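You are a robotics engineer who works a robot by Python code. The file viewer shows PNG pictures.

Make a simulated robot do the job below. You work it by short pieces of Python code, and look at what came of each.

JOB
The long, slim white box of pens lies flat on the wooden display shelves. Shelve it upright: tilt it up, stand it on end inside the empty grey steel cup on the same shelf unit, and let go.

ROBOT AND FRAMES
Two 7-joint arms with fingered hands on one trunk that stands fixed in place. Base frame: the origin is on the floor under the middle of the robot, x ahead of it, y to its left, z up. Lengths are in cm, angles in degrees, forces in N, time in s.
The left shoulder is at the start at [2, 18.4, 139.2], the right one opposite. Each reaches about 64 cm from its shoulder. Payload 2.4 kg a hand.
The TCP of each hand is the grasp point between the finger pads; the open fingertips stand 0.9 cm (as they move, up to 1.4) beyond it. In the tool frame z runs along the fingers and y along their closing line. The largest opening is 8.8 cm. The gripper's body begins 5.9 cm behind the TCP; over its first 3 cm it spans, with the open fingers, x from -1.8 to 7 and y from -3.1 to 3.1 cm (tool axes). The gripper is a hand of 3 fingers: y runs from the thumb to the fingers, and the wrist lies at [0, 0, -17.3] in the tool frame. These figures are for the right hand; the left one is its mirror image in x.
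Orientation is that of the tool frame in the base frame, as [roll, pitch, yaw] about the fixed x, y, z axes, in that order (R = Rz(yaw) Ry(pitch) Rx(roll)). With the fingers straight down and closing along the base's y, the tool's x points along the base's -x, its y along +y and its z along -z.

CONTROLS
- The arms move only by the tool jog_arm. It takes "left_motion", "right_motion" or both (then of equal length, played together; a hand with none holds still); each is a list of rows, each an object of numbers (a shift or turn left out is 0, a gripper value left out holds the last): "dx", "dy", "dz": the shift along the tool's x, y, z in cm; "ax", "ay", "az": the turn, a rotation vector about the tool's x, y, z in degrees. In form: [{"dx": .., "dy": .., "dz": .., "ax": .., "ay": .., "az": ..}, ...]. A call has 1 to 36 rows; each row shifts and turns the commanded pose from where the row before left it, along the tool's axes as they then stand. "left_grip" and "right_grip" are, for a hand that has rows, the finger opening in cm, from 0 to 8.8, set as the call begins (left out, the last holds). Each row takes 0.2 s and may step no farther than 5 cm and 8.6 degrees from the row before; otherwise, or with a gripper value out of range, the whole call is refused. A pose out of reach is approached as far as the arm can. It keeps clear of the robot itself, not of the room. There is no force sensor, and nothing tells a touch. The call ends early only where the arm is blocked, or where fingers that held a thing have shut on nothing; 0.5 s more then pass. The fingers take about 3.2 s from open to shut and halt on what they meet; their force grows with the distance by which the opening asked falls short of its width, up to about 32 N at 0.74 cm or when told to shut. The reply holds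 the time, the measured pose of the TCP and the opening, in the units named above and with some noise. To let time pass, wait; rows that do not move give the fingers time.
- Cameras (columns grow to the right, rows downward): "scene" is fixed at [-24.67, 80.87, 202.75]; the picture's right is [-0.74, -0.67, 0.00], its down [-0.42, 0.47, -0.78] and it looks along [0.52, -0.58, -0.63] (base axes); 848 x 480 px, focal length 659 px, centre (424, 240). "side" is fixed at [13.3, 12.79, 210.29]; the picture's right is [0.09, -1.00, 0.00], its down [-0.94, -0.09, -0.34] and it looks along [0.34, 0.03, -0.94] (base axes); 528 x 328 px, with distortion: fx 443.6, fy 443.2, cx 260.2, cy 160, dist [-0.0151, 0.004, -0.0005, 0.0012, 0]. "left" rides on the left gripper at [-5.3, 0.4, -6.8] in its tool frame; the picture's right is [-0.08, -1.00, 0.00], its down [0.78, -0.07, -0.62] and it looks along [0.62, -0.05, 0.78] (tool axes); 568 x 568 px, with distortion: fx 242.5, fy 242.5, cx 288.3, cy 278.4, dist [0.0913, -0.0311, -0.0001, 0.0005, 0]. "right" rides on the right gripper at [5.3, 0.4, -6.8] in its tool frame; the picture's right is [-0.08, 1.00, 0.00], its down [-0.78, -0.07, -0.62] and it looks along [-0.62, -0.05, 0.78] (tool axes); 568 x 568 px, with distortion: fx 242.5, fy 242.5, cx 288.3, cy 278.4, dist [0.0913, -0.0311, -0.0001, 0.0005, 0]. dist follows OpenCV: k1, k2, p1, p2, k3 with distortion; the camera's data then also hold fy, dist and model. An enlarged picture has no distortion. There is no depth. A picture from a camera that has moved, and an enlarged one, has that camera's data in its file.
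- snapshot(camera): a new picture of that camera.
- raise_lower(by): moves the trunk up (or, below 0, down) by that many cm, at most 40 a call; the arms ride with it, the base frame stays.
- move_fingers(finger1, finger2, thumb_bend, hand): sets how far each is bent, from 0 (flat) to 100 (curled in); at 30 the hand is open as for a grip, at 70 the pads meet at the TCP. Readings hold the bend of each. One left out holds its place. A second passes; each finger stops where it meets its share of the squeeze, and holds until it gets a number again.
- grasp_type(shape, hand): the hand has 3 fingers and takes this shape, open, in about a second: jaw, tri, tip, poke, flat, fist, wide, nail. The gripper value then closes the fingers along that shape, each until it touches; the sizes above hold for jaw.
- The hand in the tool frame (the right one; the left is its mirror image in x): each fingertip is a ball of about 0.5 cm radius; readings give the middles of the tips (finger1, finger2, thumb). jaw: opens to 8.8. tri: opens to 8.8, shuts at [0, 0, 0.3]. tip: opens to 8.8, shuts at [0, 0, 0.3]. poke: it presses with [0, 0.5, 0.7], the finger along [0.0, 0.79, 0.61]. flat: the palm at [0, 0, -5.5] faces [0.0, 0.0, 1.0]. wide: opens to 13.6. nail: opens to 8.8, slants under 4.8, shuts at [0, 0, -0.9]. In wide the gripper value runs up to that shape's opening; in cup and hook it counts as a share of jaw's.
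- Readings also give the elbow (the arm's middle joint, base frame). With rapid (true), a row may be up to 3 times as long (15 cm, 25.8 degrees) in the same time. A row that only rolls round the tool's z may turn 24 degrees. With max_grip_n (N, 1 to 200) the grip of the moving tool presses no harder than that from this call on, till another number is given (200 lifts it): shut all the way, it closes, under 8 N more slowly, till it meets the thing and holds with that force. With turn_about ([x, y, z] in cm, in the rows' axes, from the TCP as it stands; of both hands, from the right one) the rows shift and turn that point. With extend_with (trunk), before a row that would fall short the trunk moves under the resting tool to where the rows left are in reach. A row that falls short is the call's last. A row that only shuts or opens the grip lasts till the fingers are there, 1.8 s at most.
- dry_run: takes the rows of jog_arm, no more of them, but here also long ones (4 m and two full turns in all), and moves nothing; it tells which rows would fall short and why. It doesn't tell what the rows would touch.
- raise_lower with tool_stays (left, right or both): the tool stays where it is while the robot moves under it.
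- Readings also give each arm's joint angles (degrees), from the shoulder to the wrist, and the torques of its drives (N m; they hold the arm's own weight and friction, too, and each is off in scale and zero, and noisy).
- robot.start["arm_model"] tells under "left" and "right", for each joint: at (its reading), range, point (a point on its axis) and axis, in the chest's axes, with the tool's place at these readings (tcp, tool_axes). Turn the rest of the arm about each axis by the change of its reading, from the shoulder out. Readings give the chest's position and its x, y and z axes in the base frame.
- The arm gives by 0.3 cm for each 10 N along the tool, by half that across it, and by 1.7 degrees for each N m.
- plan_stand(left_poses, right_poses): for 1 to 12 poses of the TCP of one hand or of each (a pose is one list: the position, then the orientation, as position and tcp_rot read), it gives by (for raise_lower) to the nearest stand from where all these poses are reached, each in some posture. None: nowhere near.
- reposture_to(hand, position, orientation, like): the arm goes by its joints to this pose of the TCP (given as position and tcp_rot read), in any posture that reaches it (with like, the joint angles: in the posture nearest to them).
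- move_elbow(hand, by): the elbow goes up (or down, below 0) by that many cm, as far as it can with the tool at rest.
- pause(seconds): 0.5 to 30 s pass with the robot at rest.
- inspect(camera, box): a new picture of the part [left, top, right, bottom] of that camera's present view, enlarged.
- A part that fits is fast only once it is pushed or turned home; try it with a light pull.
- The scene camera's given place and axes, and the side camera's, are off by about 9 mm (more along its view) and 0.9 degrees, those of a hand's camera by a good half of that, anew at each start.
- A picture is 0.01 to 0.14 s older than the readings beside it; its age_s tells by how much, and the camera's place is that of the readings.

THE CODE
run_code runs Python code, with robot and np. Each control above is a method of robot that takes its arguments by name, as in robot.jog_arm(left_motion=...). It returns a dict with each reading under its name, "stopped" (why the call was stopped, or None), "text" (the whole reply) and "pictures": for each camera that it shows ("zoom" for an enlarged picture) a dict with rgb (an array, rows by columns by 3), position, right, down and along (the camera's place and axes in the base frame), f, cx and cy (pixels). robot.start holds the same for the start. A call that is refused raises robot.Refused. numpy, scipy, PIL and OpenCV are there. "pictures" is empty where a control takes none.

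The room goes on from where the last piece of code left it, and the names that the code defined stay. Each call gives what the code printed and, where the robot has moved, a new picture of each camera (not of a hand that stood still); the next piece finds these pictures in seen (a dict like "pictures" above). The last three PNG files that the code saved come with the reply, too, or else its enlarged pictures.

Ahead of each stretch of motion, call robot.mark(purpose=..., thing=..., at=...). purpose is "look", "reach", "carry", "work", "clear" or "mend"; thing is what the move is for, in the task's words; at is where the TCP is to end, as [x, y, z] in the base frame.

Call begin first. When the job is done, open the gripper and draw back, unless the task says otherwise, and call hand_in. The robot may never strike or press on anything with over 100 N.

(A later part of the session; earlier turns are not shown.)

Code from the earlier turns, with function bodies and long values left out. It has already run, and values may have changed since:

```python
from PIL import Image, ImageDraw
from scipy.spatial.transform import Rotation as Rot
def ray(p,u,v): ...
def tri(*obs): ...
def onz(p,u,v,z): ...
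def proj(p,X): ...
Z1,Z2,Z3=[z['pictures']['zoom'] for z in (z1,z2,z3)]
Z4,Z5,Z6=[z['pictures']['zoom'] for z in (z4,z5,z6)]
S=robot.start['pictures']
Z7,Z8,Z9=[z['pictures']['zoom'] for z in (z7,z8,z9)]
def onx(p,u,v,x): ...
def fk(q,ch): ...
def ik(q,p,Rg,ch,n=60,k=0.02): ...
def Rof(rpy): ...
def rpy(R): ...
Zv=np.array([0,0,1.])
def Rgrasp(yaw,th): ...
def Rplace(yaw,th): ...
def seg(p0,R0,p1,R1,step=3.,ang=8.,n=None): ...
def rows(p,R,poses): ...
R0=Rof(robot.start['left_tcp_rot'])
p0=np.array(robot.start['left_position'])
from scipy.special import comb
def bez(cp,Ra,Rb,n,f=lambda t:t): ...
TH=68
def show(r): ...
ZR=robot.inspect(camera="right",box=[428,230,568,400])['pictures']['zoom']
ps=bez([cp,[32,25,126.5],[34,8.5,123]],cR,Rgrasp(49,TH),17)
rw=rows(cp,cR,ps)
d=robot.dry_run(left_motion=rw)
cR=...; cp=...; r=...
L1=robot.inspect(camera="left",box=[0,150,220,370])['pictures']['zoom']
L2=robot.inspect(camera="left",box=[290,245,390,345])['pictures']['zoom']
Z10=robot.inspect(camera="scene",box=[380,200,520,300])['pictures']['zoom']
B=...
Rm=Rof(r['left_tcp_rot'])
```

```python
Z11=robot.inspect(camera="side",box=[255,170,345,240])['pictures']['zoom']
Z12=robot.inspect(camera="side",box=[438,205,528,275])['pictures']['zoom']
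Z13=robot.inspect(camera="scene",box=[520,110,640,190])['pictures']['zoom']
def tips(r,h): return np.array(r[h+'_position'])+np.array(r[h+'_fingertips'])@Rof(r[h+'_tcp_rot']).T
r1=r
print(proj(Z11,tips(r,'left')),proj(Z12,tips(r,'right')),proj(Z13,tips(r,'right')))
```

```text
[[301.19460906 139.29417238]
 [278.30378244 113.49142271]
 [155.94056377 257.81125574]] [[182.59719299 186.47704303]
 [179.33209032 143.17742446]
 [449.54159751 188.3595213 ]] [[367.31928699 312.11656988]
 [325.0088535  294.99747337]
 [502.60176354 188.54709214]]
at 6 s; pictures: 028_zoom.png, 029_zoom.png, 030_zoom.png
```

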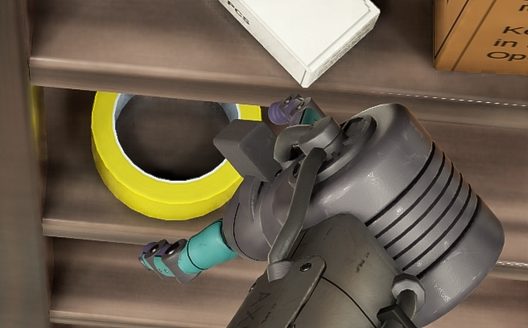

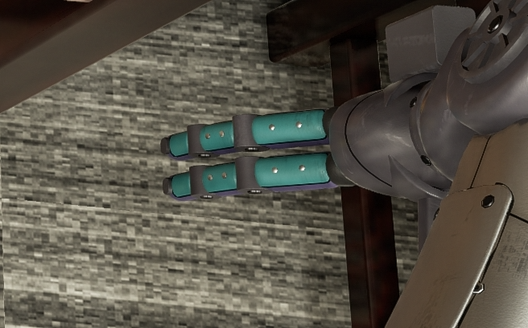

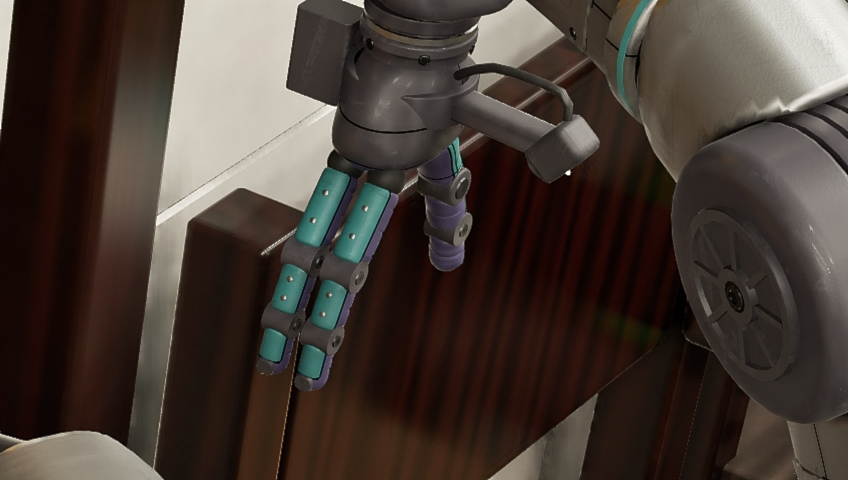

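```python
from scipy.optimize import least_squares
def adj(p,e):
    M=np.stack([p['right'],p['down'],p['along']],1);M2=M@Rot.from_rotvec(np.radians(e[3:])).as_matrix()
    q=dict(p);q['position']=np.array(p['position'])+M@e[:3];q['right'],q['down'],q['along']=M2.T
    return q
CI={'scene':0,'side':1,'left':2,'right':3}
def boxpt(b,k):
    x,y,z,yaw,L,W,H=b;u=np.array([np.cos(np.radians(yaw)),np.sin(np.radians(yaw)),0]);l=np.array([-u[1],u[0],0])
    return np.array([x,y,z])+u*L/2*(1 if k[0]=='f' else -1)+l*W/2*(1 if k[1]=='l' else -1)+Zv*(H if k[2]=='t' else 0)
t0=tips(robot.start,'left');t1=tips(r1,'left');t2=tips(r1,'right')
known=[('scene',Z1,t0[0],399,267),('scene',Z1,t0[1],431,286),('scene',Z1,t0[2],605,147),
('scene',Z10,t1[0],394,269),('scene',Z10,t1[1],359,261),('scene',Z10,t1[2],408,407),
('scene',Z13,t2[0],310,376),('scene',Z13,t2[1],271,360),('scene',Z13,t2[2],447,255),
('side',Z11,t1[1],277,113),('side',Z11,t1[2],148,259),('side',Z12,t2[0],174,187),('side',Z12,t2[1],172,146)]
boxobs=[('scene',Z1,'nlt',551,252),('scene',Z1,'nlb',549,290),('scene',Z1,'nrt',542,197),('scene',Z1,'flt',206,271),('scene',Z1,'frt',206,215),('scene',Z1,'flb',209,309),
('scene',Z10,'nlt',335,256),('scene',Z10,'nlb',334,299),('scene',Z10,'nrt',325,188),
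('side',Z2,'nlt',325,248),('side',Z2,'nlb',325,258),('side',Z2,'nrt',378,204),
('right',Z3,'nlt',353,139),('right',Z3,'nlb',302,111),('right',Z3,'flt',541,390),('right',Z3,'frt',419,459),('right',ZR,'nrb',482,155),
('left',L1,'nrb',64,88),('left',L1,'nlb',338,117),('left',L1,'flb',511,437),('left',L1,'flt',498,503)]
free={'cup':([48.4,41.7,110],[('scene',Z4,374,173),('side',Z5,264,140),('left',L2,291,439)]),
'p1':([41,22,157],[('scene',Z7,392,101),('side',Z8,207,76)]),'p2':([41,18,157],[('scene',Z7,454,72),('side',Z8,270,81)]),
'p3':([45,22,157],[('scene',Z7,334,74),('side',Z8,213,24)]),'p4':([45,18,157],[('scene',Z7,396,47),('side',Z8,275,28)])}
def err(c,p,X,u,v,E,s):
    o,d=ray(adj(p,E[CI[c]]),u,v);return np.cross(X-o,d)/s
def res(x):
    E=x[:24].reshape(4,6);b=x[24:31];F=x[31:].reshape(-1,3);out=[]
    out+=[E[0]/[.6,.6,1.2,.6,.6,.6],E[1]/[.6,.6,1.2,.6,.6,.6],E[2]/.33,E[3]/.33]
    out+=[err(c,p,X,u,v,E,.15) for c,p,X,u,v in known]
    out+=[err(c,p,boxpt(b,k),u,v,E,.1) for c,p,k,u,v in boxobs]
    for X,(k,(_,ob)) in zip(F,free.items()): out+=[err(c,p,X,u,v,E,.12) for c,p,u,v in ob]
    return np.concatenate(out)
def solve():
    global E,box,FP
    x0=np.r_[np.zeros(24),48,10.8,117,49,17.4,4.5,2.5,np.ravel([v[0] for v in free.values()])]
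    s=least_squares(res,x0);E=s.x[:24].reshape(4,6);box=s.x[24:31];FP=dict(zip(free,s.x[31:].reshape(-1,3)))
    sd=np.sqrt(np.diag(np.linalg.inv(s.jac.T@s.jac)))
    print(s.cost,E.round(2),'box',box.round(2),sd[24:34].round(2),{k:v.round(2) for k,v in FP.items()},sep='\n')
solve()
A=lambda c,p:adj(p,E[CI[c]])
print('upper-left board lower edge',tri((A('scene',Z7),403,398),(A('side',Z8),226,165)))
print('cup board',tri((A('scene',Z4),843,152),(A('side',Z8),252,270)))
xf=FP['p1'][0]
print('upper right lower edge',onx(A('scene',Z7),463,285,xf),onx(A('side',Z2),118,71,xf))
print('carton',onz(A('scene',Z1),606,221,box[2]),onz(A('scene',Z1),362,103,box[2]),onz(A('side',Z2),416,245,box[2]),onz(A('right',ZR),415,116,box[2]))
print('carton top',tri((A('side',Z2),454,180),(A('scene',S['scene']),448,191)))
```

```text
14.485230982812448
[[ 0.29 -0.11 -0.98  0.78  0.52 -0.06]
 [ 0.22 -0.2  -0.15 -0.15 -0.05 -0.16]
 [ 0.13  0.18  0.27 -0.18  0.03  0.01]
 [-0.32  0.37  0.19  0.04 -0.07  0.25]]
box
[ 47.76   9.44 118.66  47.03  16.89   4.39   2.48]
[0.12 0.11 0.15 0.25 0.09 0.06 0.07 0.2  0.18 0.24]
{'cup': array([ 47.21,  40.71, 112.63]), 'p1': array([ 40.12,  21.77, 159.68]), 'p2': array([ 40.25,  17.33, 159.57]), 'p3': array([ 44.23,  21.85, 159.82]), 'p4': array([ 44.44,  17.38, 159.65])}
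upper-left board lower edge (array([ 40.43,  21.99, 142.09]), [0.01, 0.01])
cup board (array([ 40.85,  21.91, 102.85]), [0.02, 0.02])
upper right lower edge [ 40.12  17.44 147.28] [ 40.12  17.37 147.6 ]
carton [ 41.9   -1.39 118.66] [ 58.46  -0.3  118.66] [ 41.89  -1.23 118.66] [ 41.66  -1.11 118.66]
carton top (array([ 41.66,  -1.21, 132.32]), [0.06, 0.06])
at 6 s; pictures: none, as the robot has not moved
```

```python
TH=76
def go(ps,check=True,**kw):
    global cp,cR,r
    rw=rows(cp,cR,ps)
    if check:
        d=robot.dry_run(left_motion=rw)
        if 'every row' not in d['text']:
            print(d['text']);return False
    r=robot.jog_arm(left_motion=rw,**kw);show(r);cp,cR=ps[-1];print('cmd',cp.round(2),rpy(cR));return r['stopped'] is None
u=np.array([np.cos(np.radians(box[3])),np.sin(np.radians(box[3])),0])
G=box[:3]-u*(box[4]/2-4.3)+[0,0,1.62];RG=Rgrasp(box[3],TH);print(G)
robot.mark(purpose="reach",thing="white box of pens",at=G.round(1).tolist())
go(bez([cp,[41,8,123.6],[G[0],G[1],123.3]],cR,RG,7))
```

```text
[ 44.93113789   6.4033962  120.28308889]
None {'left_position': [44.95, 6.42, 123.39], 'left_tcp_rot': [-180.0, -14.3, 47.1], 'left_finger_gap': 7.09, 'left_bend': [38.0, 38.0, 38.0], 'left_fingertips': [[-0.72, 4.11, 0.36], [0.81, 4.08, 0.4], [-0.05, -4.15, 0.35]], 'left_joint angles': [126.4, -13.2, 24.2, 34.7, -25.5, -87.0, -18.1], 'left_joint torques': [7.2, 0.88, 0.56, -2.29, -0.04, 0.03, 0.02], 'left_elbow': [21.99, 11.93, 136.85], "left joints allow a turn about the tool's z of": [160.0, -200.0]} [-0.01, 0.03, 125.18] 8.1
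cmd [ 44.93   6.4  123.3 ] [180.   -14.    47.03]
at 8 s; pictures: scene, left, side
```

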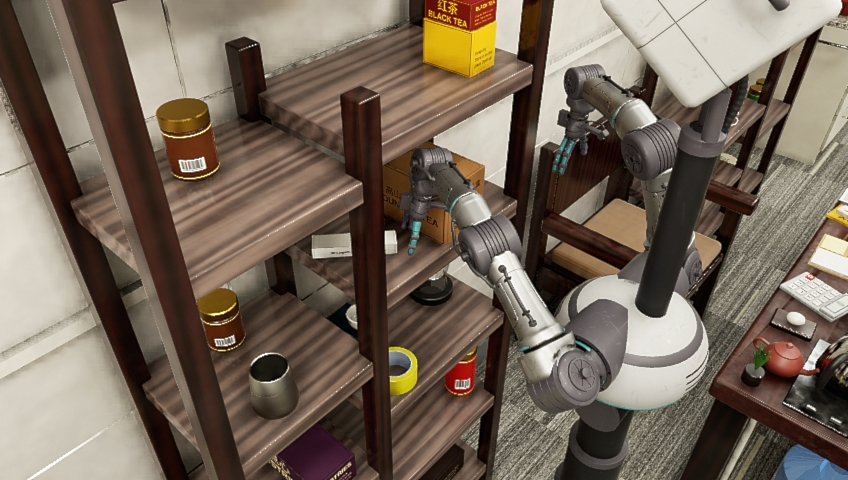

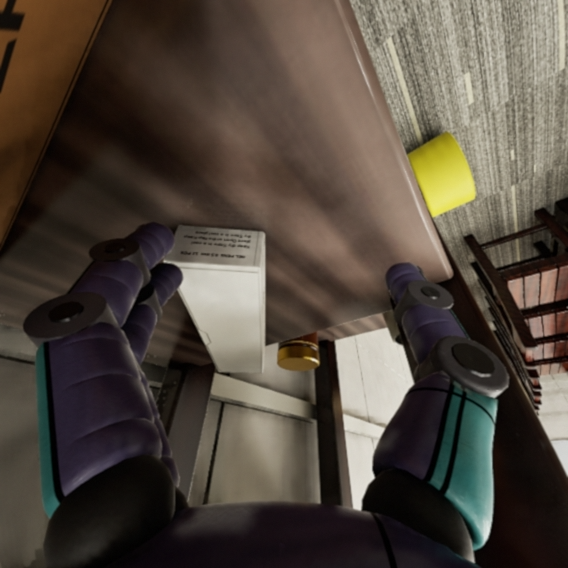

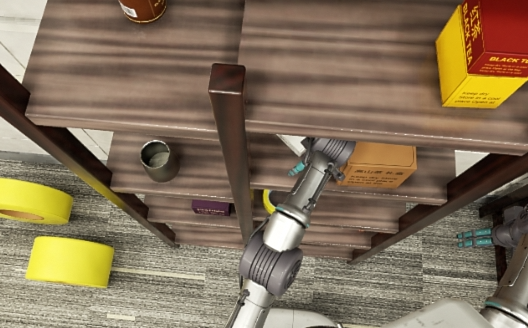

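```python
r2=r
print(r['text'])
L3=robot.inspect(camera="left",box=[130,200,330,400])['pictures']['zoom']
Z14=robot.inspect(camera="scene",box=[280,170,470,300])['pictures']['zoom']
Z15=robot.inspect(camera="side",box=[240,110,420,210])['pictures']['zoom']
print(proj(A('scene',Z14),tips(r,'left')))
```

```text
time: 8.1
left_position: [44.95, 6.42, 123.39]
left_tcp_rot: [-180.0, -14.3, 47.1]
left_finger_gap: 7.09
left_shape: jaw
left_bend: [38.0, 38.0, 38.0]
left_fingertips: [[-0.72, 4.11, 0.36], [0.81, 4.08, 0.4], [-0.05, -4.15, 0.35]]
left_joint angles: [126.4, -13.2, 24.2, 34.7, -25.5, -87.0, -18.1]
left_joint torques: [7.2, 0.88, 0.56, -2.29, -0.04, 0.03, 0.02]
left_elbow: [21.99, 11.93, 136.85]
right_position: [29.24, -25.58, 133.47]
right_tcp_rot: [-180.0, 0.0, -180.0]
right_finger_gap: 8.8
right_shape: jaw
right_bend: [30.0, 30.0, 30.0]
right_fingertips: [[0.81, 4.88, 0.41], [-0.81, 4.9, 0.42], [-0.02, -4.98, 0.36]]
right_joint angles: [167.2, -9.5, -30.2, 82.9, 14.5, -90.5, -118.2]
right_joint torques: [4.25, -0.22, -0.48, -1.95, 0.0, 0.0, 0.01]
right_elbow: [9.3, -15.87, 147.9]
left joints allow a turn about the tool's z of: [160.0, -200.0]
trunk travel left (down, up): [-46.5, 36.5]
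chest position: [-0.01, 0.03, 125.18]
chest axes: [[1.0, 0.0, 0.0], [0.0, 1.0, -0.0001], [0.0, 0.0001, 1.0]]
[[554.06027955 213.31182053]
 [526.88680151 210.06428793]
 [553.60493734 306.27462156]]
at 8 s; pictures: 034_zoom.png, 035_zoom.png, 036_zoom.png
```

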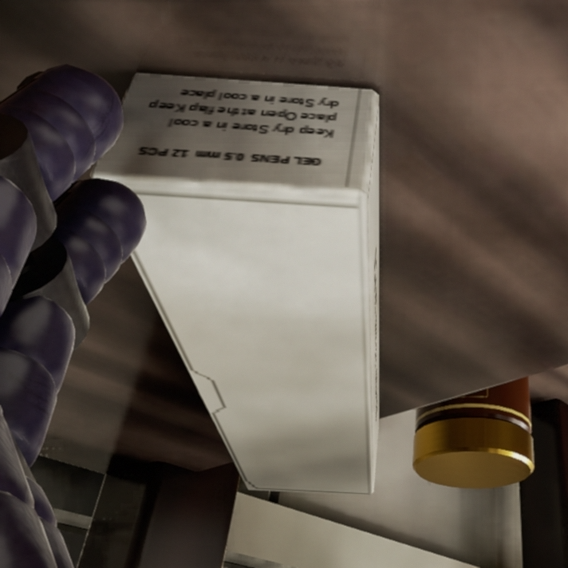

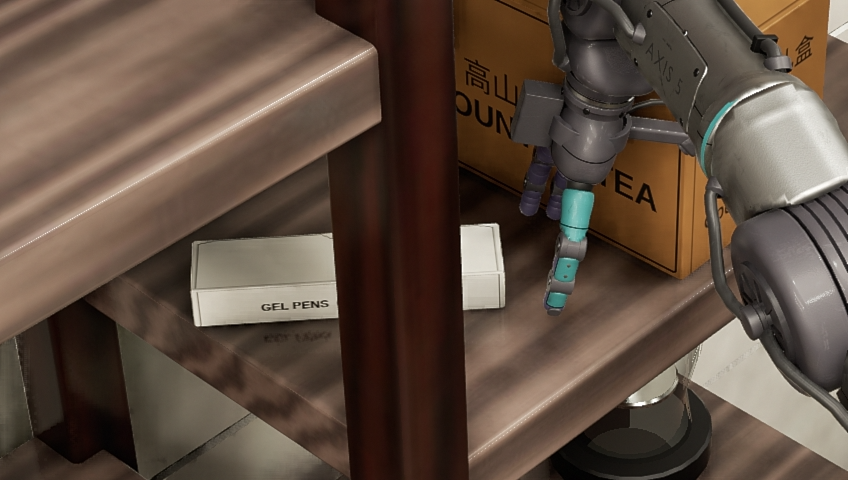

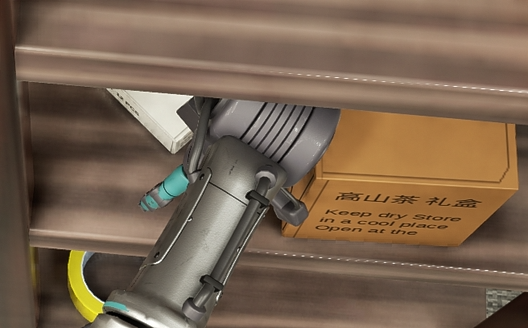

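```python
t3=tips(r2,'left')
known+=[('scene',Z14,t3[1],529,206),('scene',Z14,t3[2],555,303),('side',Z15,t3[2],147,204)]
box2obs=[('scene',Z14,'nlt',505,271),('scene',Z14,'nlb',505,307),('scene',Z14,'nrt',498,223),('scene',Z14,'flt',191,290),('scene',Z14,'frt',192,241),('scene',Z14,'flb',196,326),
('left',L3,'nrb',135,71),('left',L3,'nlb',379,89),('left',L3,'nlt',367,193),('left',L3,'flt',372,494),('left',L3,'frt',246,490),
('side',Z15,'nlt',172,142),('side',Z15,'nlb',173,155)]
def res(x):
    E=x[:24].reshape(4,6);b=x[24:31];b2=b.copy();b2[[0,1,3]]=x[31:34];F=x[34:].reshape(-1,3);out=[]
    out+=[E[0]/[.6,.6,1.2,.6,.6,.6],E[1]/[.6,.6,1.2,.6,.6,.6],E[2]/.33,E[3]/.33]
    out+=[err(c,p,X,u,v,E,.15) for c,p,X,u,v in known]
    out+=[err(c,p,boxpt(b,k),u,v,E,.1) for c,p,k,u,v in boxobs]
    out+=[err(c,p,boxpt(b2,k),u,v,E,.1) for c,p,k,u,v in box2obs]
    for X,(k,(_,ob)) in zip(F,free.items()): out+=[err(c,p,X,u,v,E,.12) for c,p,u,v in ob]
    return np.concatenate(out)
def solve():
    global E,box,box2,FP
    x0=np.r_[np.zeros(24),48,10.8,117,49,17.4,4.5,2.5,53,14,47,np.ravel([v[0] for v in free.values()])]
    s=least_squares(res,x0);E=s.x[:24].reshape(4,6);box=s.x[24:31];box2=box.copy();box2[[0,1,3]]=s.x[31:34];FP=dict(zip(free,s.x[34:].reshape(-1,3)))
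    sd=np.sqrt(np.diag(np.linalg.inv(s.jac.T@s.jac)))
    print(s.cost,E.round(2),'box',box.round(2),box2.round(2),sd[24:37].round(2),{k:v.round(2) for k,v in FP.items()},sep='\n')
solve()
for k in ('nlb','nrb','flb','frb'): print(k,boxpt(box2,k).round(2))
print('board left edge',onz(A('scene',Z14),110,283,box[2]),onz(A('scene',Z14),343,430,box[2]),onz(A('left',L3),381,418,box[2]),onz(A('left',L3),568,364,box[2]))
print('carton',onz(A('scene',Z14),683,279,box[2]),onz(A('scene',Z1),606,221,box[2]))
```

```text
25.396912534104644
[[ 0.48 -0.31 -1.47  0.65  0.41 -0.15]
 [ 0.2  -0.3  -0.32 -0.22 -0.09 -0.19]
 [ 0.12 -0.05  0.41 -0.35  0.12 -0.33]
 [-0.33  0.33  0.21  0.02  0.    0.24]]
box
[ 47.76   9.54 118.58  47.11  16.92   4.39   2.52]
[ 54.86  12.19 118.58  47.78  16.92   4.39   2.52]
[0.1  0.09 0.13 0.24 0.07 0.05 0.05 0.12 0.1  0.29 0.17 0.16 0.21]
{'cup': array([ 47.22,  40.9 , 112.42]), 'p1': array([ 40.13,  21.85, 159.79]), 'p2': array([ 40.25,  17.4 , 159.68]), 'p3': array([ 44.25,  21.94, 159.92]), 'p4': array([ 44.46,  17.47, 159.75])}
nlb [ 47.54   7.4  118.58]
nrb [ 50.8    4.44 118.58]
flb [ 58.92  19.93 118.58]
frb [ 62.17  16.98 118.58]
board left edge [ 65.27  20.67 118.58] [ 46.78  20.26 118.58] [ 58.4   19.52 118.58] [ 50.52  19.52 118.58]
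carton [ 41.9   -1.19 118.58] [ 41.92  -1.32 118.58]
at 8 s; pictures: none, as the robot has not moved
```

```python
def drawarm(Z,cam,r,name):
    ch=np.array(r['chest position']);x,R,P,Ax=fk(np.array(r['left_joint angles']),ch)
    im=Image.fromarray(Z['rgb']).resize((Z['rgb'].shape[1]*2,Z['rgb'].shape[0]*2));d=ImageDraw.Draw(im)
    a=Ax[5];e1=np.cross(a,Zv);e1/=np.linalg.norm(e1);e2=np.cross(a,e1)
    for k,col in ((-4,'red'),(0,'yellow'),(4,'cyan')):
        pts=proj(A(cam,Z),[P[5]+a*k+3.1*(np.cos(t)*e1+np.sin(t)*e2) for t in np.linspace(0,6.3,30)])*2
        d.line([tuple(p) for p in pts],fill=col)
    im.save(name);print(P[5],a)
drawarm(Z11,'side',r1,'a.png');drawarm(Z15,'side',r2,'b.png')
u=np.array([np.cos(np.radians(box2[3])),np.sin(np.radians(box2[3])),0]);NE=box2[:3]-u*box2[4]/2
for th,al,s in ((62,10,3.7),(65,10,3.7),(62,8,3.5),(60,9,3.8)):
    RG=Rgrasp(box2[3],th)@Rot.from_rotvec([-np.radians(al),0,0]).as_matrix();G=NE+u*s+[0,0,1.62]
    for dz in (0,6):
        ch=np.array([0,0.03,125.18+dz]);q,e=ik(np.array(r2['left_joint angles']),G,RG,ch,200);x,R,P,Ax=fk(q,ch)
        print(th,al,s,dz,q.round(0),round(e,2),'wr',P[5].round(1),np.linalg.norm(P[5]-P[1]).round(2),'ax6',Ax[5].round(2),'cam',(G+RG@[-7,1.5,-6.5]).round(1))
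```

```text
[ 29.93409145   3.57910971 139.03563952] [-0.614293   -0.69448962 -0.37460415]
[ 42.17271034   3.32083754 140.09451093] [-0.39801102 -0.88682407 -0.23479841]
62 10 3.7 0 [120. -12.  20.  36. -36. -66. -17.] 0.0 wr [ 44.1   4.8 135.3] 45.38 ax6 [-0.38 -0.83 -0.41] cam [ 45.7   1.5 122.8]
62 10 3.7 6 [117. -11.  21.  46. -42. -56.  -8.] 0.0 wr [ 44.1   4.8 135.3] 44.44 ax6 [-0.49 -0.75 -0.44] cam [ 45.7   1.5 122.8]
65 10 3.7 0 [118. -12.  21.  30. -33. -70. -20.] 0.0 wr [ 44.6   5.3 135.7] 45.79 ax6 [-0.34 -0.87 -0.34] cam [ 45.8   1.6 123.3]
65 10 3.7 6 [116. -10.  22.  42. -39. -58. -12.] 0.0 wr [ 44.6   5.3 135.7] 44.8 ax6 [-0.45 -0.81 -0.38] cam [ 45.8   1.6 123.3]
62 8 3.5 0 [117. -14.  19.  29. -35. -71. -18.] 0.0 wr [ 44.3   4.2 135.3] 45.83 ax6 [-0.35 -0.84 -0.41] cam [ 45.7   1.2 122.8]
62 8 3.5 6 [115. -13.  20.  41. -40. -59. -10.] 0.0 wr [ 44.3   4.2 135.3] 44.89 ax6 [-0.47 -0.77 -0.44] cam [ 45.7   1.2 122.8]
60 9 3.8 0 [120. -13.  19.  35. -37. -66. -16.] 0.0 wr [ 44.    4.2 135. ] 45.41 ax6 [-0.38 -0.81 -0.44] cam [ 45.8   1.5 122.5]
60 9 3.8 6 [117. -12.  20.  45. -43. -56.  -7.] 0.0 wr [ 44.    4.2 135. ] 44.51 ax6 [-0.49 -0.73 -0.48] cam [ 45.8   1.5 122.5]
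at 8 s; pictures: a.png, b.png
```

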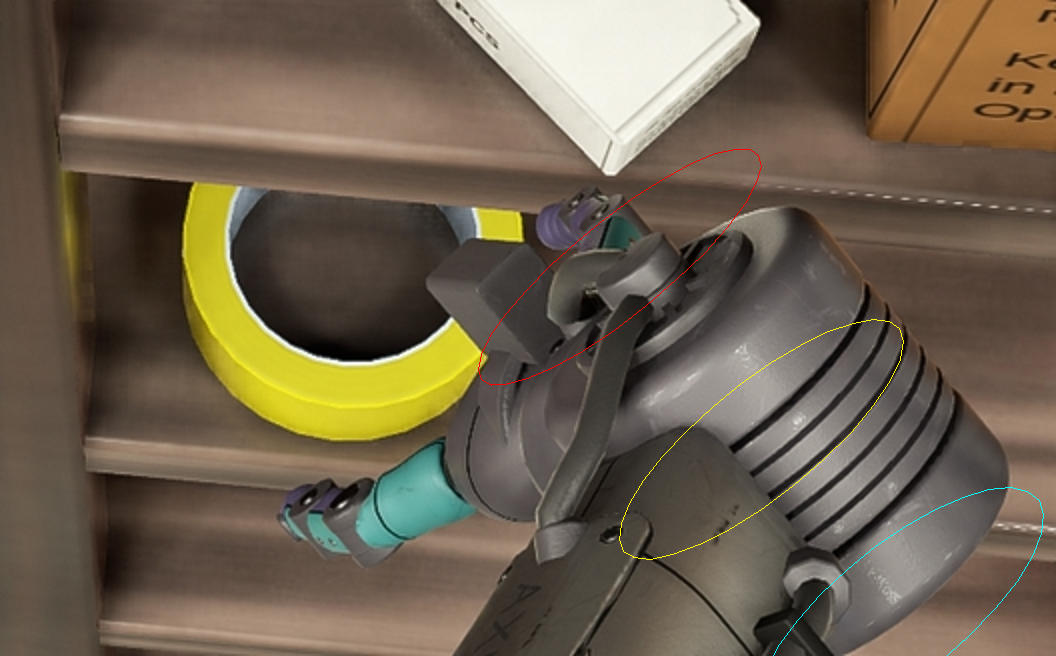

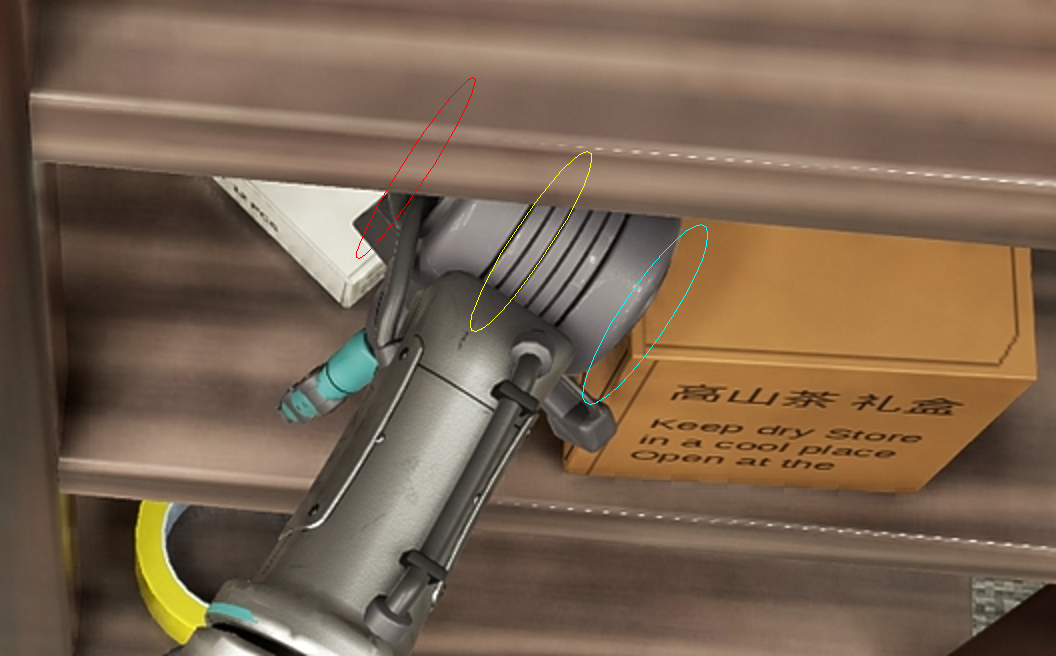

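```python
RG=Rgrasp(box2[3],62)@Rot.from_rotvec([-np.radians(10),0,0]).as_matrix();G=NE+u*3.7+[0,0,1.62]
H=NE+u*2.3+[0,0,4.1]
ps=bez([cp,[47,8.8,123.4],H],cR,RG,9)
for p,R in ps: print(p.round(1),'reach',np.linalg.norm(p-17.3*R[:,2]-[1.98,18.43,125.2]).round(2),'cam',(p+R@[-7,1.5,-6.8]).round(1))
robot.mark(purpose="reach",thing="white box of pens",at=G.round(1).tolist())
go(ps,left_grip=6.6)
```

```text
[ 45.4   6.9 123.3] reach 45.14 cam [ 40.6  -0.3 128. ]
[ 45.9   7.3 123.3] reach 44.97 cam [4.090e+01 1.000e-01 1.278e+02]
[ 46.5   7.6 123.3] reach 44.86 cam [ 41.3   0.4 127.5]
[ 47.1   7.8 123.2] reach 44.81 cam [ 41.7   0.6 127.3]
[ 47.7   8.  123.2] reach 44.82 cam [ 42.2   0.7 127. ]
[ 48.4   8.  123.1] reach 44.88 cam [ 42.7   0.8 126.7]
[ 49.1   8.  123. ] reach 45.01 cam [ 43.3   0.8 126.3]
[ 49.9   7.8 122.8] reach 45.2 cam [ 43.9   0.6 125.9]
[ 50.7   7.6 122.7] reach 45.45 cam [ 44.6   0.4 125.5]
None {'left_position': [50.85, 7.68, 122.53], 'left_tcp_rot': [170.0, -28.2, 47.7], 'left_finger_gap': 6.4, 'left_bend': [40.0, 40.0, 41.0], 'left_fingertips': [[-0.77, 3.81, 0.25], [0.74, 3.82, 0.33], [0.0, -3.88, 0.31]], 'left_joint angles': [123.8, -14.1, 19.0, 35.4, -32.1, -69.1, -17.4], 'left_joint torques': [7.79, 0.95, 0.2, -1.99, -0.15, 0.13, 0.02], 'left_elbow': [22.54, 11.72, 135.96], "left joints allow a turn about the tool's z of": [160.0, -200.0]} [0.01, 0.02, 125.18] 10.4
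cmd [ 50.72   7.62 122.68] [170.   -28.    47.78]
at 10 s; pictures: scene, left, side
```

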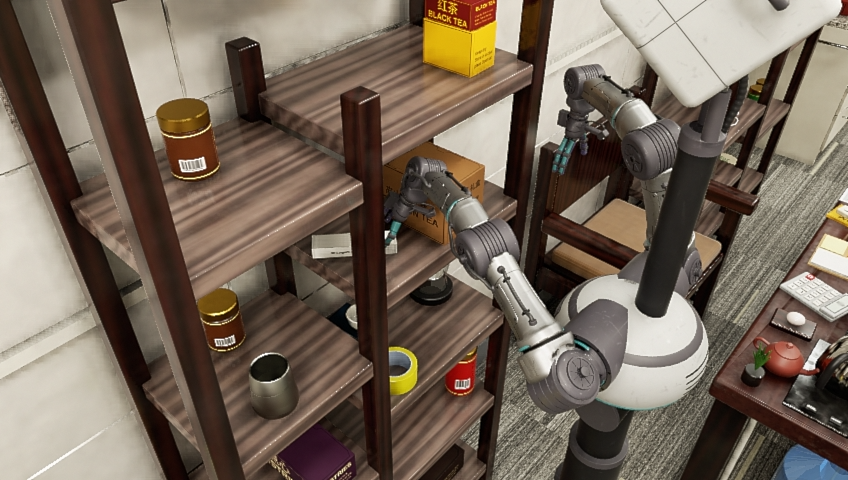

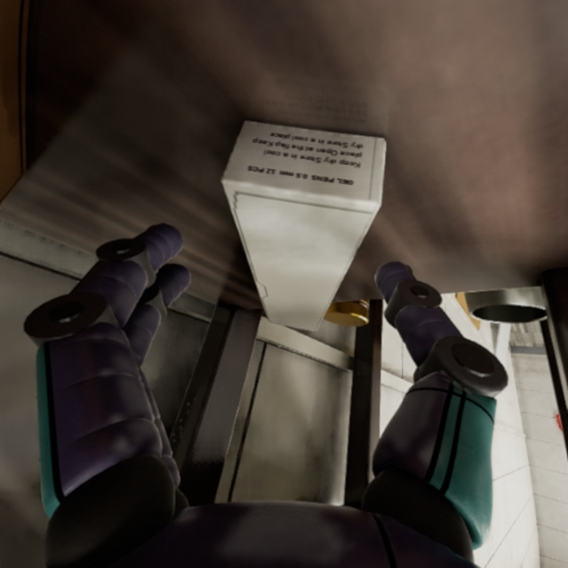

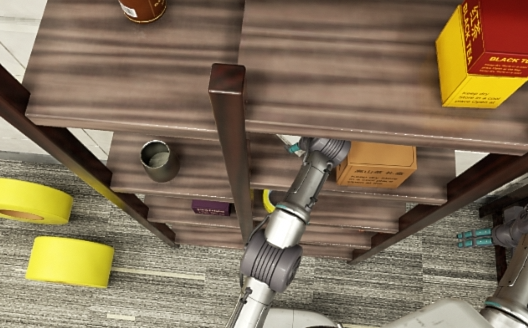

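```python
r3=r
L4=robot.inspect(camera="left",box=[170,100,420,350])['pictures']['zoom']
for k in ('nrb','nlb','nrt','nlt','frt','flt'): print(k,proj(A('left',L4),boxpt(box2,k)).round())
print(proj(A('left',L4),tips(r,'left')).round())
```

```text
nrb [[161.  46.]]
nlb [[484.  88.]]
nrt [[105. 183.]]
nlt [[473. 239.]]
frt [[221. 506.]]
flt [[331. 527.]]
[[-12. 328.]
 [ 11. 408.]
 [508. 406.]]
at 10 s; pictures: 040_zoom.png
```

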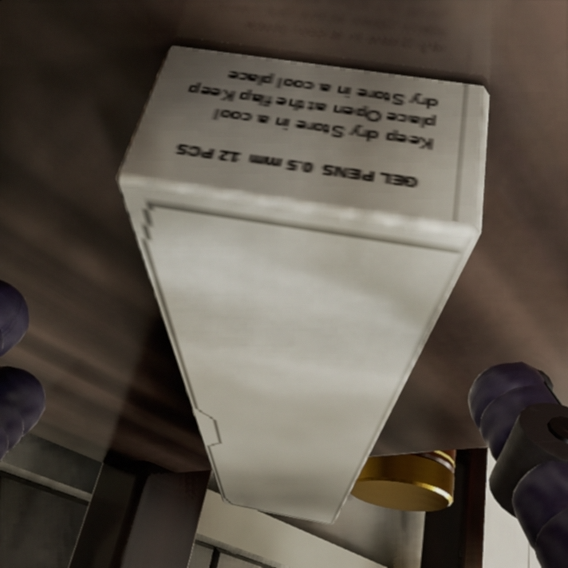

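```python
G=NE+u*3.7+[-0.1,0.05,1.7]
if go(seg(cp,cR,G,RG,n=4)):
    r=robot.jog_arm(left_motion=[{}],left_grip=0,max_grip_n=25);show(r)
    L5=robot.inspect(camera="left",box=[84,84,484,484])['pictures']['zoom']
    for k in ('nrb','nlb','nrt','nlt','frt','flt'): print(k,proj(A('left',L5),boxpt(box2,k)).round())
```

```text
None {'left_position': [51.68, 8.85, 120.01], 'left_tcp_rot': [170.0, -28.2, 47.7], 'left_finger_gap': 6.4, 'left_bend': [40.0, 40.0, 41.0], 'left_fingertips': [[-0.77, 3.81, 0.25], [0.74, 3.82, 0.33], [0.0, -3.88, 0.31]], 'left_joint angles': [121.4, -12.6, 17.6, 37.9, -32.9, -64.4, -17.0], 'left_joint torques': [7.96, 0.6, 0.41, -2.31, -0.06, 0.01, 0.0], 'left_elbow': [23.34, 12.3, 135.1], "left joints allow a turn about the tool's z of": [160.0, -200.0]} [0.01, 0.02, 125.18] 11.6
cmd [ 51.56   8.71 120.28] [170.   -28.    47.78]
None {'left_position': [51.67, 8.82, 119.98], 'left_tcp_rot': [170.1, -28.1, 47.7], 'left_finger_gap': 3.8, 'left_bend': [54.0, 54.0, 50.0], 'left_fingertips': [[-0.83, 2.22, 0.3], [0.83, 2.33, 0.35], [-0.04, -2.62, 0.22]], 'left_joint angles': [121.4, -12.7, 17.6, 37.8, -32.9, -64.5, -16.9], 'left_joint torques': [8.36, 1.09, 0.48, -2.31, -0.12, 0.15, -0.02], 'left_elbow': [23.34, 12.3, 135.1], "left joints allow a turn about the tool's z of": [160.0, -200.0]} [0.02, 0.02, 125.18] 13.6
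nrb [[157.  68.]]
nlb [[448. 107.]]
nrt [[ 89. 201.]]
nlt [[443. 262.]]
frt [[246. 381.]]
flt [[324. 397.]]
at 14 s; pictures: scene, left, side, 044_zoom.png
```

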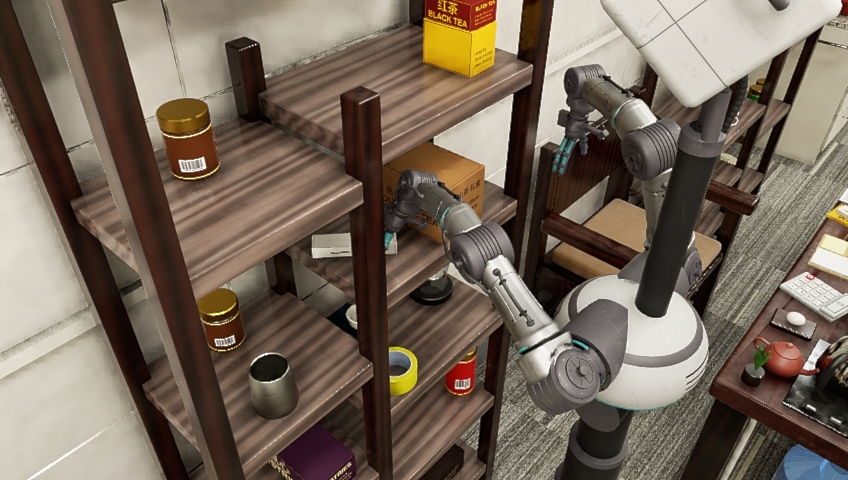

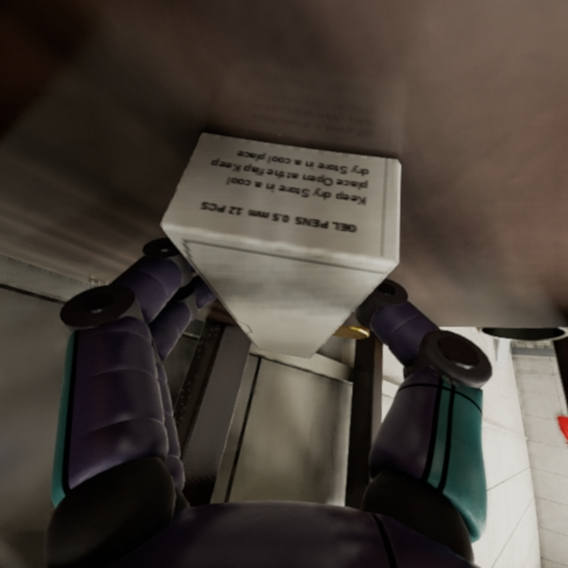

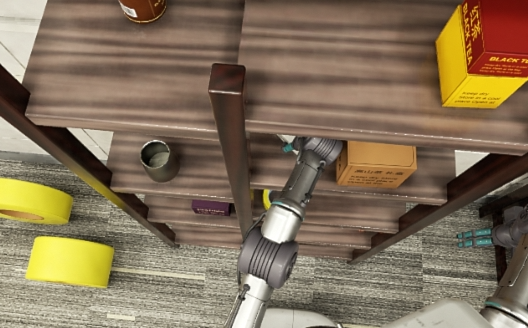

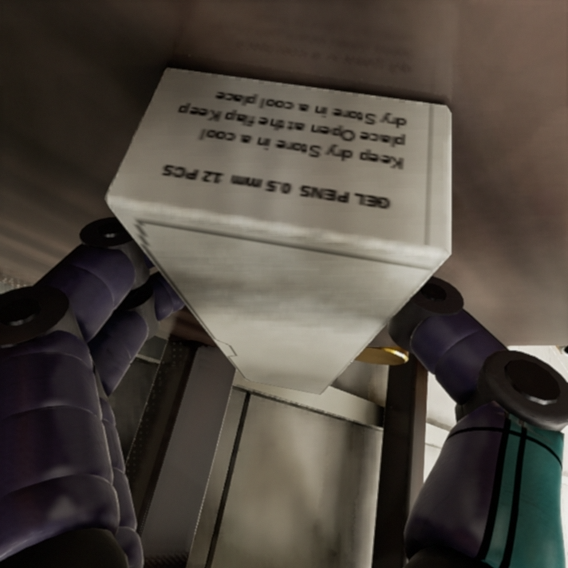

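```python
r4=r
def fitbox(Z,obs,T0):
    # box pose (centre,R) in the base frame from corner pixels
    pass
pm=np.array(r['left_position']);Rm=Rof(r['left_tcp_rot'])
l=np.array([-u[1],u[0],0]);RB=np.stack([u,l,Zv],1);cB=box2[:3]+[0,0,box2[6]/2]+l*0.12
RtB=Rm.T@RB;ptB=Rm.T@(cB-pm);DIM=np.array([16.9,4.25,2.45])
OBS={'post':([40.1,17.4,0],[44.5,21.9,160]),'postL':([40,53,0],[44.5,58,200]),'carton':([41.7,-14,118],[59,-1.0,132.4]),'board':([40,-22,114.8],[68,20,118.58]),
'upR':([40,-22,147.3],[68,20,151]),'upL':([40,19.5,142],[68,56,146]),'cupboard':([40,19.5,99],[68,56,102.8]),'cup':([43,36.7,102],[51.4,45.1,112.5])}
def clear(p,R):
    g=np.array([[a,b,c] for a in np.linspace(-.5,.5,12) for b in (-.5,.5) for c in (-.5,.5)])*DIM
    pts=[(p+R@(ptB+RtB@x),0,'box') for x in g]+[(p+R@np.array(x),rad,n) for x,rad,n in (([-5.9,.4,-7.3],1.3,'cam'),([0,0,-17.3],4.6,'wrist'),([0,0,-12],3.2,'link'),([0,0,-8],3,'palm'),([3.3,0,-9],2,'tag'),([0,3.2,-3],1.9,'f'),([0,-3.2,-3],1.4,'t'))]
    out={}
    for k,(lo,hi) in OBS.items():
        out[k]=min((round(float(np.linalg.norm(np.maximum(0,np.maximum(np.array(lo)-x,x-np.array(hi))))-rad),1),n) for x,rad,n in pts)
    return out
def report(ps,q,every=3):
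    worst={};ch=np.array(r['chest position'])
    for i,(p,R) in enumerate(ps):
        qn,e=ik(q,p,R,ch);st=abs(qn-q).max();q=qn
        for k,v in clear(p,R).items(): worst[k]=min(worst.get(k,(99,)),v+(i,))
        if i%every==0 or i==len(ps)-1: print(i,p.round(1),q.round(0),'st',round(st),'e',round(e,2),'elb',fk(q,ch)[2][3].round(0))
    print({k:v for k,v in worst.items() if v[0]<6});return q
def Rz(a): return Rot.from_euler('z',a,degrees=True).as_matrix()
def place(yaw,bottom):
    n=-Rz(yaw)[:,0];Rb=np.stack([-Zv,np.cross(n,-Zv),n],1);R=Rb@RtB.T
    return np.array(bottom)+Zv*DIM[0]/2-R@ptB,R
RO=Rz(-14)@RG
psA=seg(cp,cR,cp+[-.5,0,1.6],cR,n=2)
psA+=bez([psA[-1][0],[49,8.8,124],[40,5.5,123.5],[28.5,5.5,123.5]],cR,RO,11,f=lambda t:min(1,t*2))
qA=report(psA,np.array(r['left_joint angles']))
print(robot.dry_run(left_motion=rows(cp,cR,psA))['text'])
C=FP['cup']
for yaw in (-25,0,15):
    print('yaw',yaw)
    pP,RP=place(yaw,[C[0],C[1],114.6]);print(rpy(RP),RP[:,2].round(2),np.degrees(Rot.from_matrix(RO.T@RP).as_rotvec()).round())
```

```text
0 [ 51.3   8.7 121.1] [123. -12.  19.  38. -33. -66. -17.] st 2 e 0.0 elb [ 23.  13. 136.]
3 [ 49.3   8.5 122.8] [133.  -8.  24.  54. -37. -61. -17.] st 8 e 0.0 elb [ 21.  14. 139.]
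6 [ 44.4   7.4 123.4] [146.  -3.  30.  79. -42. -52. -12.] st 8 e 0.0 elb [ 17.  16. 144.]
9 [ 37.3   6.1 123.5] [158.   0.  36. 101. -46. -48.   1.] st 7 e 0.0 elb [ 13.  17. 147.]
12 [ 28.5   5.5 123.5] [170.   7.  47. 122. -51. -51.  17.] st 7 e 0.0 elb [  8.  19. 148.]
{'post': (2.5, 'box', 10), 'carton': (2.3, 'wrist', 0), 'board': (1.1, 'box', 0), 'upR': (4.6, 'wrist', 4)}
every row is in reach
left fingertips at the last pose, as now bent (base frame): [[29.2, 3.2, 123.1], [30.4, 4.0, 123.9], [27.4, 7.8, 122.8]]
yaw -25
[169.93  61.9  154.85] [ 0.86 -0.21 -0.46] [ -38.  -29. -131.]
yaw 0
[169.93  61.9  179.85] [ 0.87  0.17 -0.46] [ -45.   -7. -150.]
yaw 15
[ 169.93   61.9  -165.15] [ 0.79  0.39 -0.46] [ -48.    8. -159.]
at 14 s; pictures: scene, side
```

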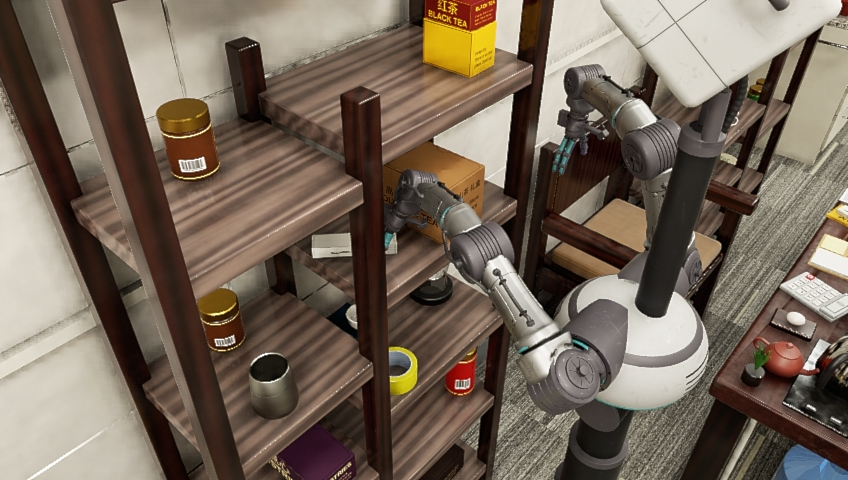

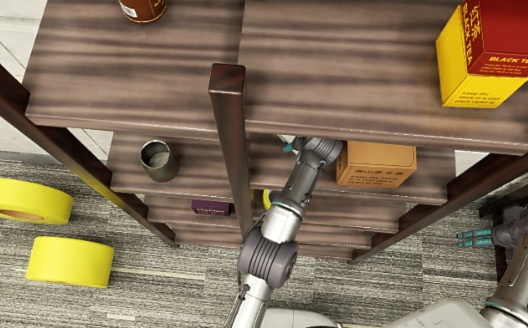

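```python
for yaw in (-30,-10,5):
    print('yaw',yaw)
    pP,RP=place(yaw,[C[0],C[1],114.6])
    psB=bez([psA[-1][0],[27,9,123.5],[29,25,123],[33,40,127.5],pP],RO,RP,24,f=lambda t:min(1,t*1.2))
    psC=seg(pP,RP,pP-[0,0,11.3],RP,n=4)
    qB=report(psB,qA,4);report(psC,qB,4)
    print(robot.dry_run(left_motion=rows(cp,cR,psA[::2]+psB+psC))['text'])
```

```text
yaw -30
0 [ 28.3   6.2 123.5] [169.  11.  47. 124. -53. -50.  24.] st 6 e 0.0 elb [  8.  21. 148.]
4 [ 28.1  11.2 123.5] [169.  34.  43. 134. -65. -50.  46.] st 7 e 0.0 elb [  8.  30. 145.]
8 [ 29.1  18.5 123.9] [168.  69.  43. 137. -77. -63.  56.] st 9 e 0.0 elb [  6.  40. 135.]
12 [ 31.3  26.5 124.8] [156.  93.  57. 127. -81. -72.  57.] st 4 e 0.0 elb [  4.  42. 126.]
16 [ 35.1  34.  126.1] [143.  96.  67. 109. -77. -64.  61.] st 5 e 0.0 elb [  3.  42. 125.]
20 [ 40.9  39.3 127.3] [132.  86.  69.  87. -68. -51.  64.] st 8 e 0.0 elb [  6.  42. 127.]
23 [ 47.1  41.  127.7] [122.  68.  69.  60. -51. -50.  47.] st 10 e 0.0 elb [ 12.  40. 130.]
{'post': (1.8, 'box', 2), 'postL': (5.6, 'wrist', 23), 'board': (2.3, 'box', 2), 'upL': (4.4, 'cam', 23), 'cup': (1.7, 'box', 20)}
0 [ 47.1  41.  124.9] [118.  71.  69.  64. -50. -45.  45.] st 5 e 0.0 elb [ 11.  40. 129.]
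3 [ 47.1  41.  116.4] [103.  74.  69.  68. -38. -33.  32.] st 6 e 0.0 elb [ 11.  41. 126.]
{'postL': (5.6, 'wrist', 0), 'cupboard': (0.5, 'box', 3), 'cup': (0.0, 'box', 0)}
every row is in reach
left fingertips at the last pose, as now bent (base frame): [[48.6, 42.9, 117.1], [48.0, 43.3, 115.7], [46.4, 38.6, 116.0]]
yaw -10
0 [ 28.3   6.2 123.5] [170.  11.  47. 125. -54. -50.  26.] st 8 e 0.0 elb [  8.  21. 148.]
4 [ 28.1  11.2 123.5] [169.  33.  45. 137. -72. -51.  58.] st 7 e 0.0 elb [  8.  30. 145.]
8 [ 29.1  18.5 123.9] [168.  67.  44. 143. -88. -65.  74.] st 9 e 0.0 elb [  6.  40. 135.]
12 [ 31.3  26.5 124.8] [156.  93.  58. 136. -96. -74.  78.] st 4 e 0.0 elb [  4.  42. 125.]
16 [ 35.1  34.  126.1] [ 142.   97.   68.  122. -101.  -64.   90.] st 4 e 0.0 elb [  2.  42. 124.]
20 [ 40.9  39.3 127.3] [ 133.   87.   70.  103. -103.  -52.  106.] st 7 e 0.0 elb [  5.  42. 127.]
23 [ 47.1  40.9 127.7] [125.  73.  69.  80. -93. -43.  96.] st 8 e 0.0 elb [ 10.  41. 130.]
{'post': (2.0, 'box', 2), 'board': (2.8, 'box', 2), 'upL': (4.4, 'cam', 23), 'cup': (1.7, 'box', 20)}
0 [ 47.1  40.9 124.9] [122.  75.  67.  83. -95. -38.  99.] st 5 e 0.0 elb [ 10.  41. 129.]
3 [ 47.1  40.9 116.4] [ 111.   77.   62.   86. -107.  -23.  110.] st 5 e 0.0 elb [ 10.  41. 127.]
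{'cupboard': (0.5, 'box', 3), 'cup': (0.0, 'box', 0)}
every row is in reach
left fingertips at the last pose, as now bent (base frame): [[47.9, 43.2, 117.0], [47.1, 43.4, 115.6], [47.3, 38.4, 116.0]]
yaw 5
0 [ 28.3   6.2 123.5] [170.  11.  47. 125. -55. -50.  28.] st 10 e 0.0 elb [  8.  21. 148.]
4 [ 28.1  11.2 123.5] [169.  32.  46. 139. -77. -52.  66.] st 9 e 0.0 elb [  8.  30. 146.]
8 [ 29.1  18.5 123.9] [168.  64.  44. 144. -96. -67.  87.] st 9 e 1.84 elb [  6.  39. 137.]
12 [ 31.3  26.5 124.8] [ 157.   90.   56.  143. -108.  -77.   94.] st 4 e 0.0 elb [  4.  42. 127.]
16 [ 35.1  34.  126.1] [ 143.   94.   65.  130. -117.  -71.  112.] st 6 e 0.0 elb [  3.  42. 125.]
20 [ 40.9  39.2 127.3] [ 133.   83.   68.  109. -122.  -62.  132.] st 6 e 0.0 elb [  6.  42. 128.]
23 [ 47.1  40.9 127.7] [ 126.   70.   68.   87. -117.  -51.  127.] st 8 e 0.0 elb [ 11.  40. 130.]
{'post': (2.0, 'box', 2), 'board': (3.2, 'box', 1), 'upL': (4.4, 'cam', 23), 'cup': (1.8, 'box', 20)}
0 [ 47.1  40.9 124.9] [ 122.   72.   67.   90. -121.  -48.  132.] st 5 e 0.0 elb [ 11.  40. 129.]
3 [ 47.1  40.9 116.4] [ 108.   74.   66.   93. -139.  -38.  148.] st 6 e 0.0 elb [ 11.  41. 127.]
{'cupboard': (0.5, 'box', 3), 'cup': (0.0, 'box', 0)}
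left hand would fall short: row 15, 16, 17, 18, 19 (row 15: joint 1, 4 at its end (1 is at the shoulder); short by 1.7 cm and 7.0 degrees; another posture of the arm reaches the last pose; with extend_with the robot looks for a place from which the rows are in reach)
left fingertips at the last pose, as now bent (base frame): [[47.2, 43.3, 117.1], [46.5, 43.2, 115.7], [47.9, 38.5, 116.0]]
at 14 s; pictures: scene, side
```

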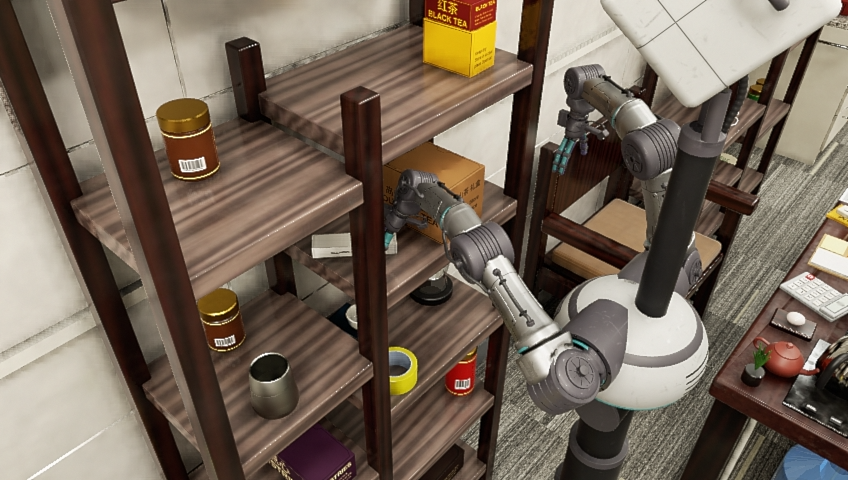

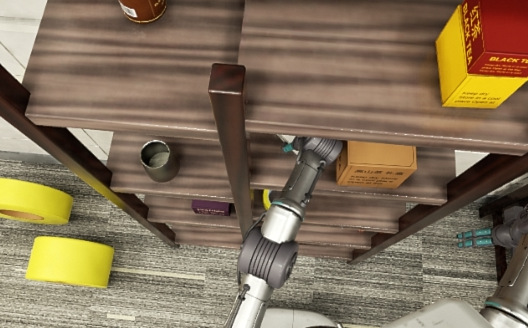

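```python
robot.mark(purpose="carry",thing="white box of pens",at=[47.1,40.9,127.7])
go(psA[:7])
L6=robot.inspect(camera="left",box=[84,84,484,484])['pictures']['zoom']
```

```text
None {'left_position': [44.26, 7.45, 123.3], 'left_tcp_rot': [169.9, -28.1, 34.8], 'left_finger_gap': 3.82, 'left_bend': [54.0, 54.0, 50.0], 'left_fingertips': [[-0.83, 2.22, 0.3], [0.83, 2.33, 0.35], [-0.04, -2.62, 0.22]], 'left_joint angles': [147.8, -5.6, 24.8, 79.9, -35.1, -48.6, -16.4], 'left_joint torques': [6.3, 1.91, 0.66, -2.57, -0.1, 0.06, -0.07], 'left_elbow': [16.47, 15.14, 144.0], "left joints allow a turn about the tool's z of": [170.0, -210.0]} [0.02, 0.03, 125.21] 15.5
cmd [ 44.37   7.36 123.44] [170.   -28.    35.05]
at 15 s; pictures: scene, left, side, 054_zoom.png
```

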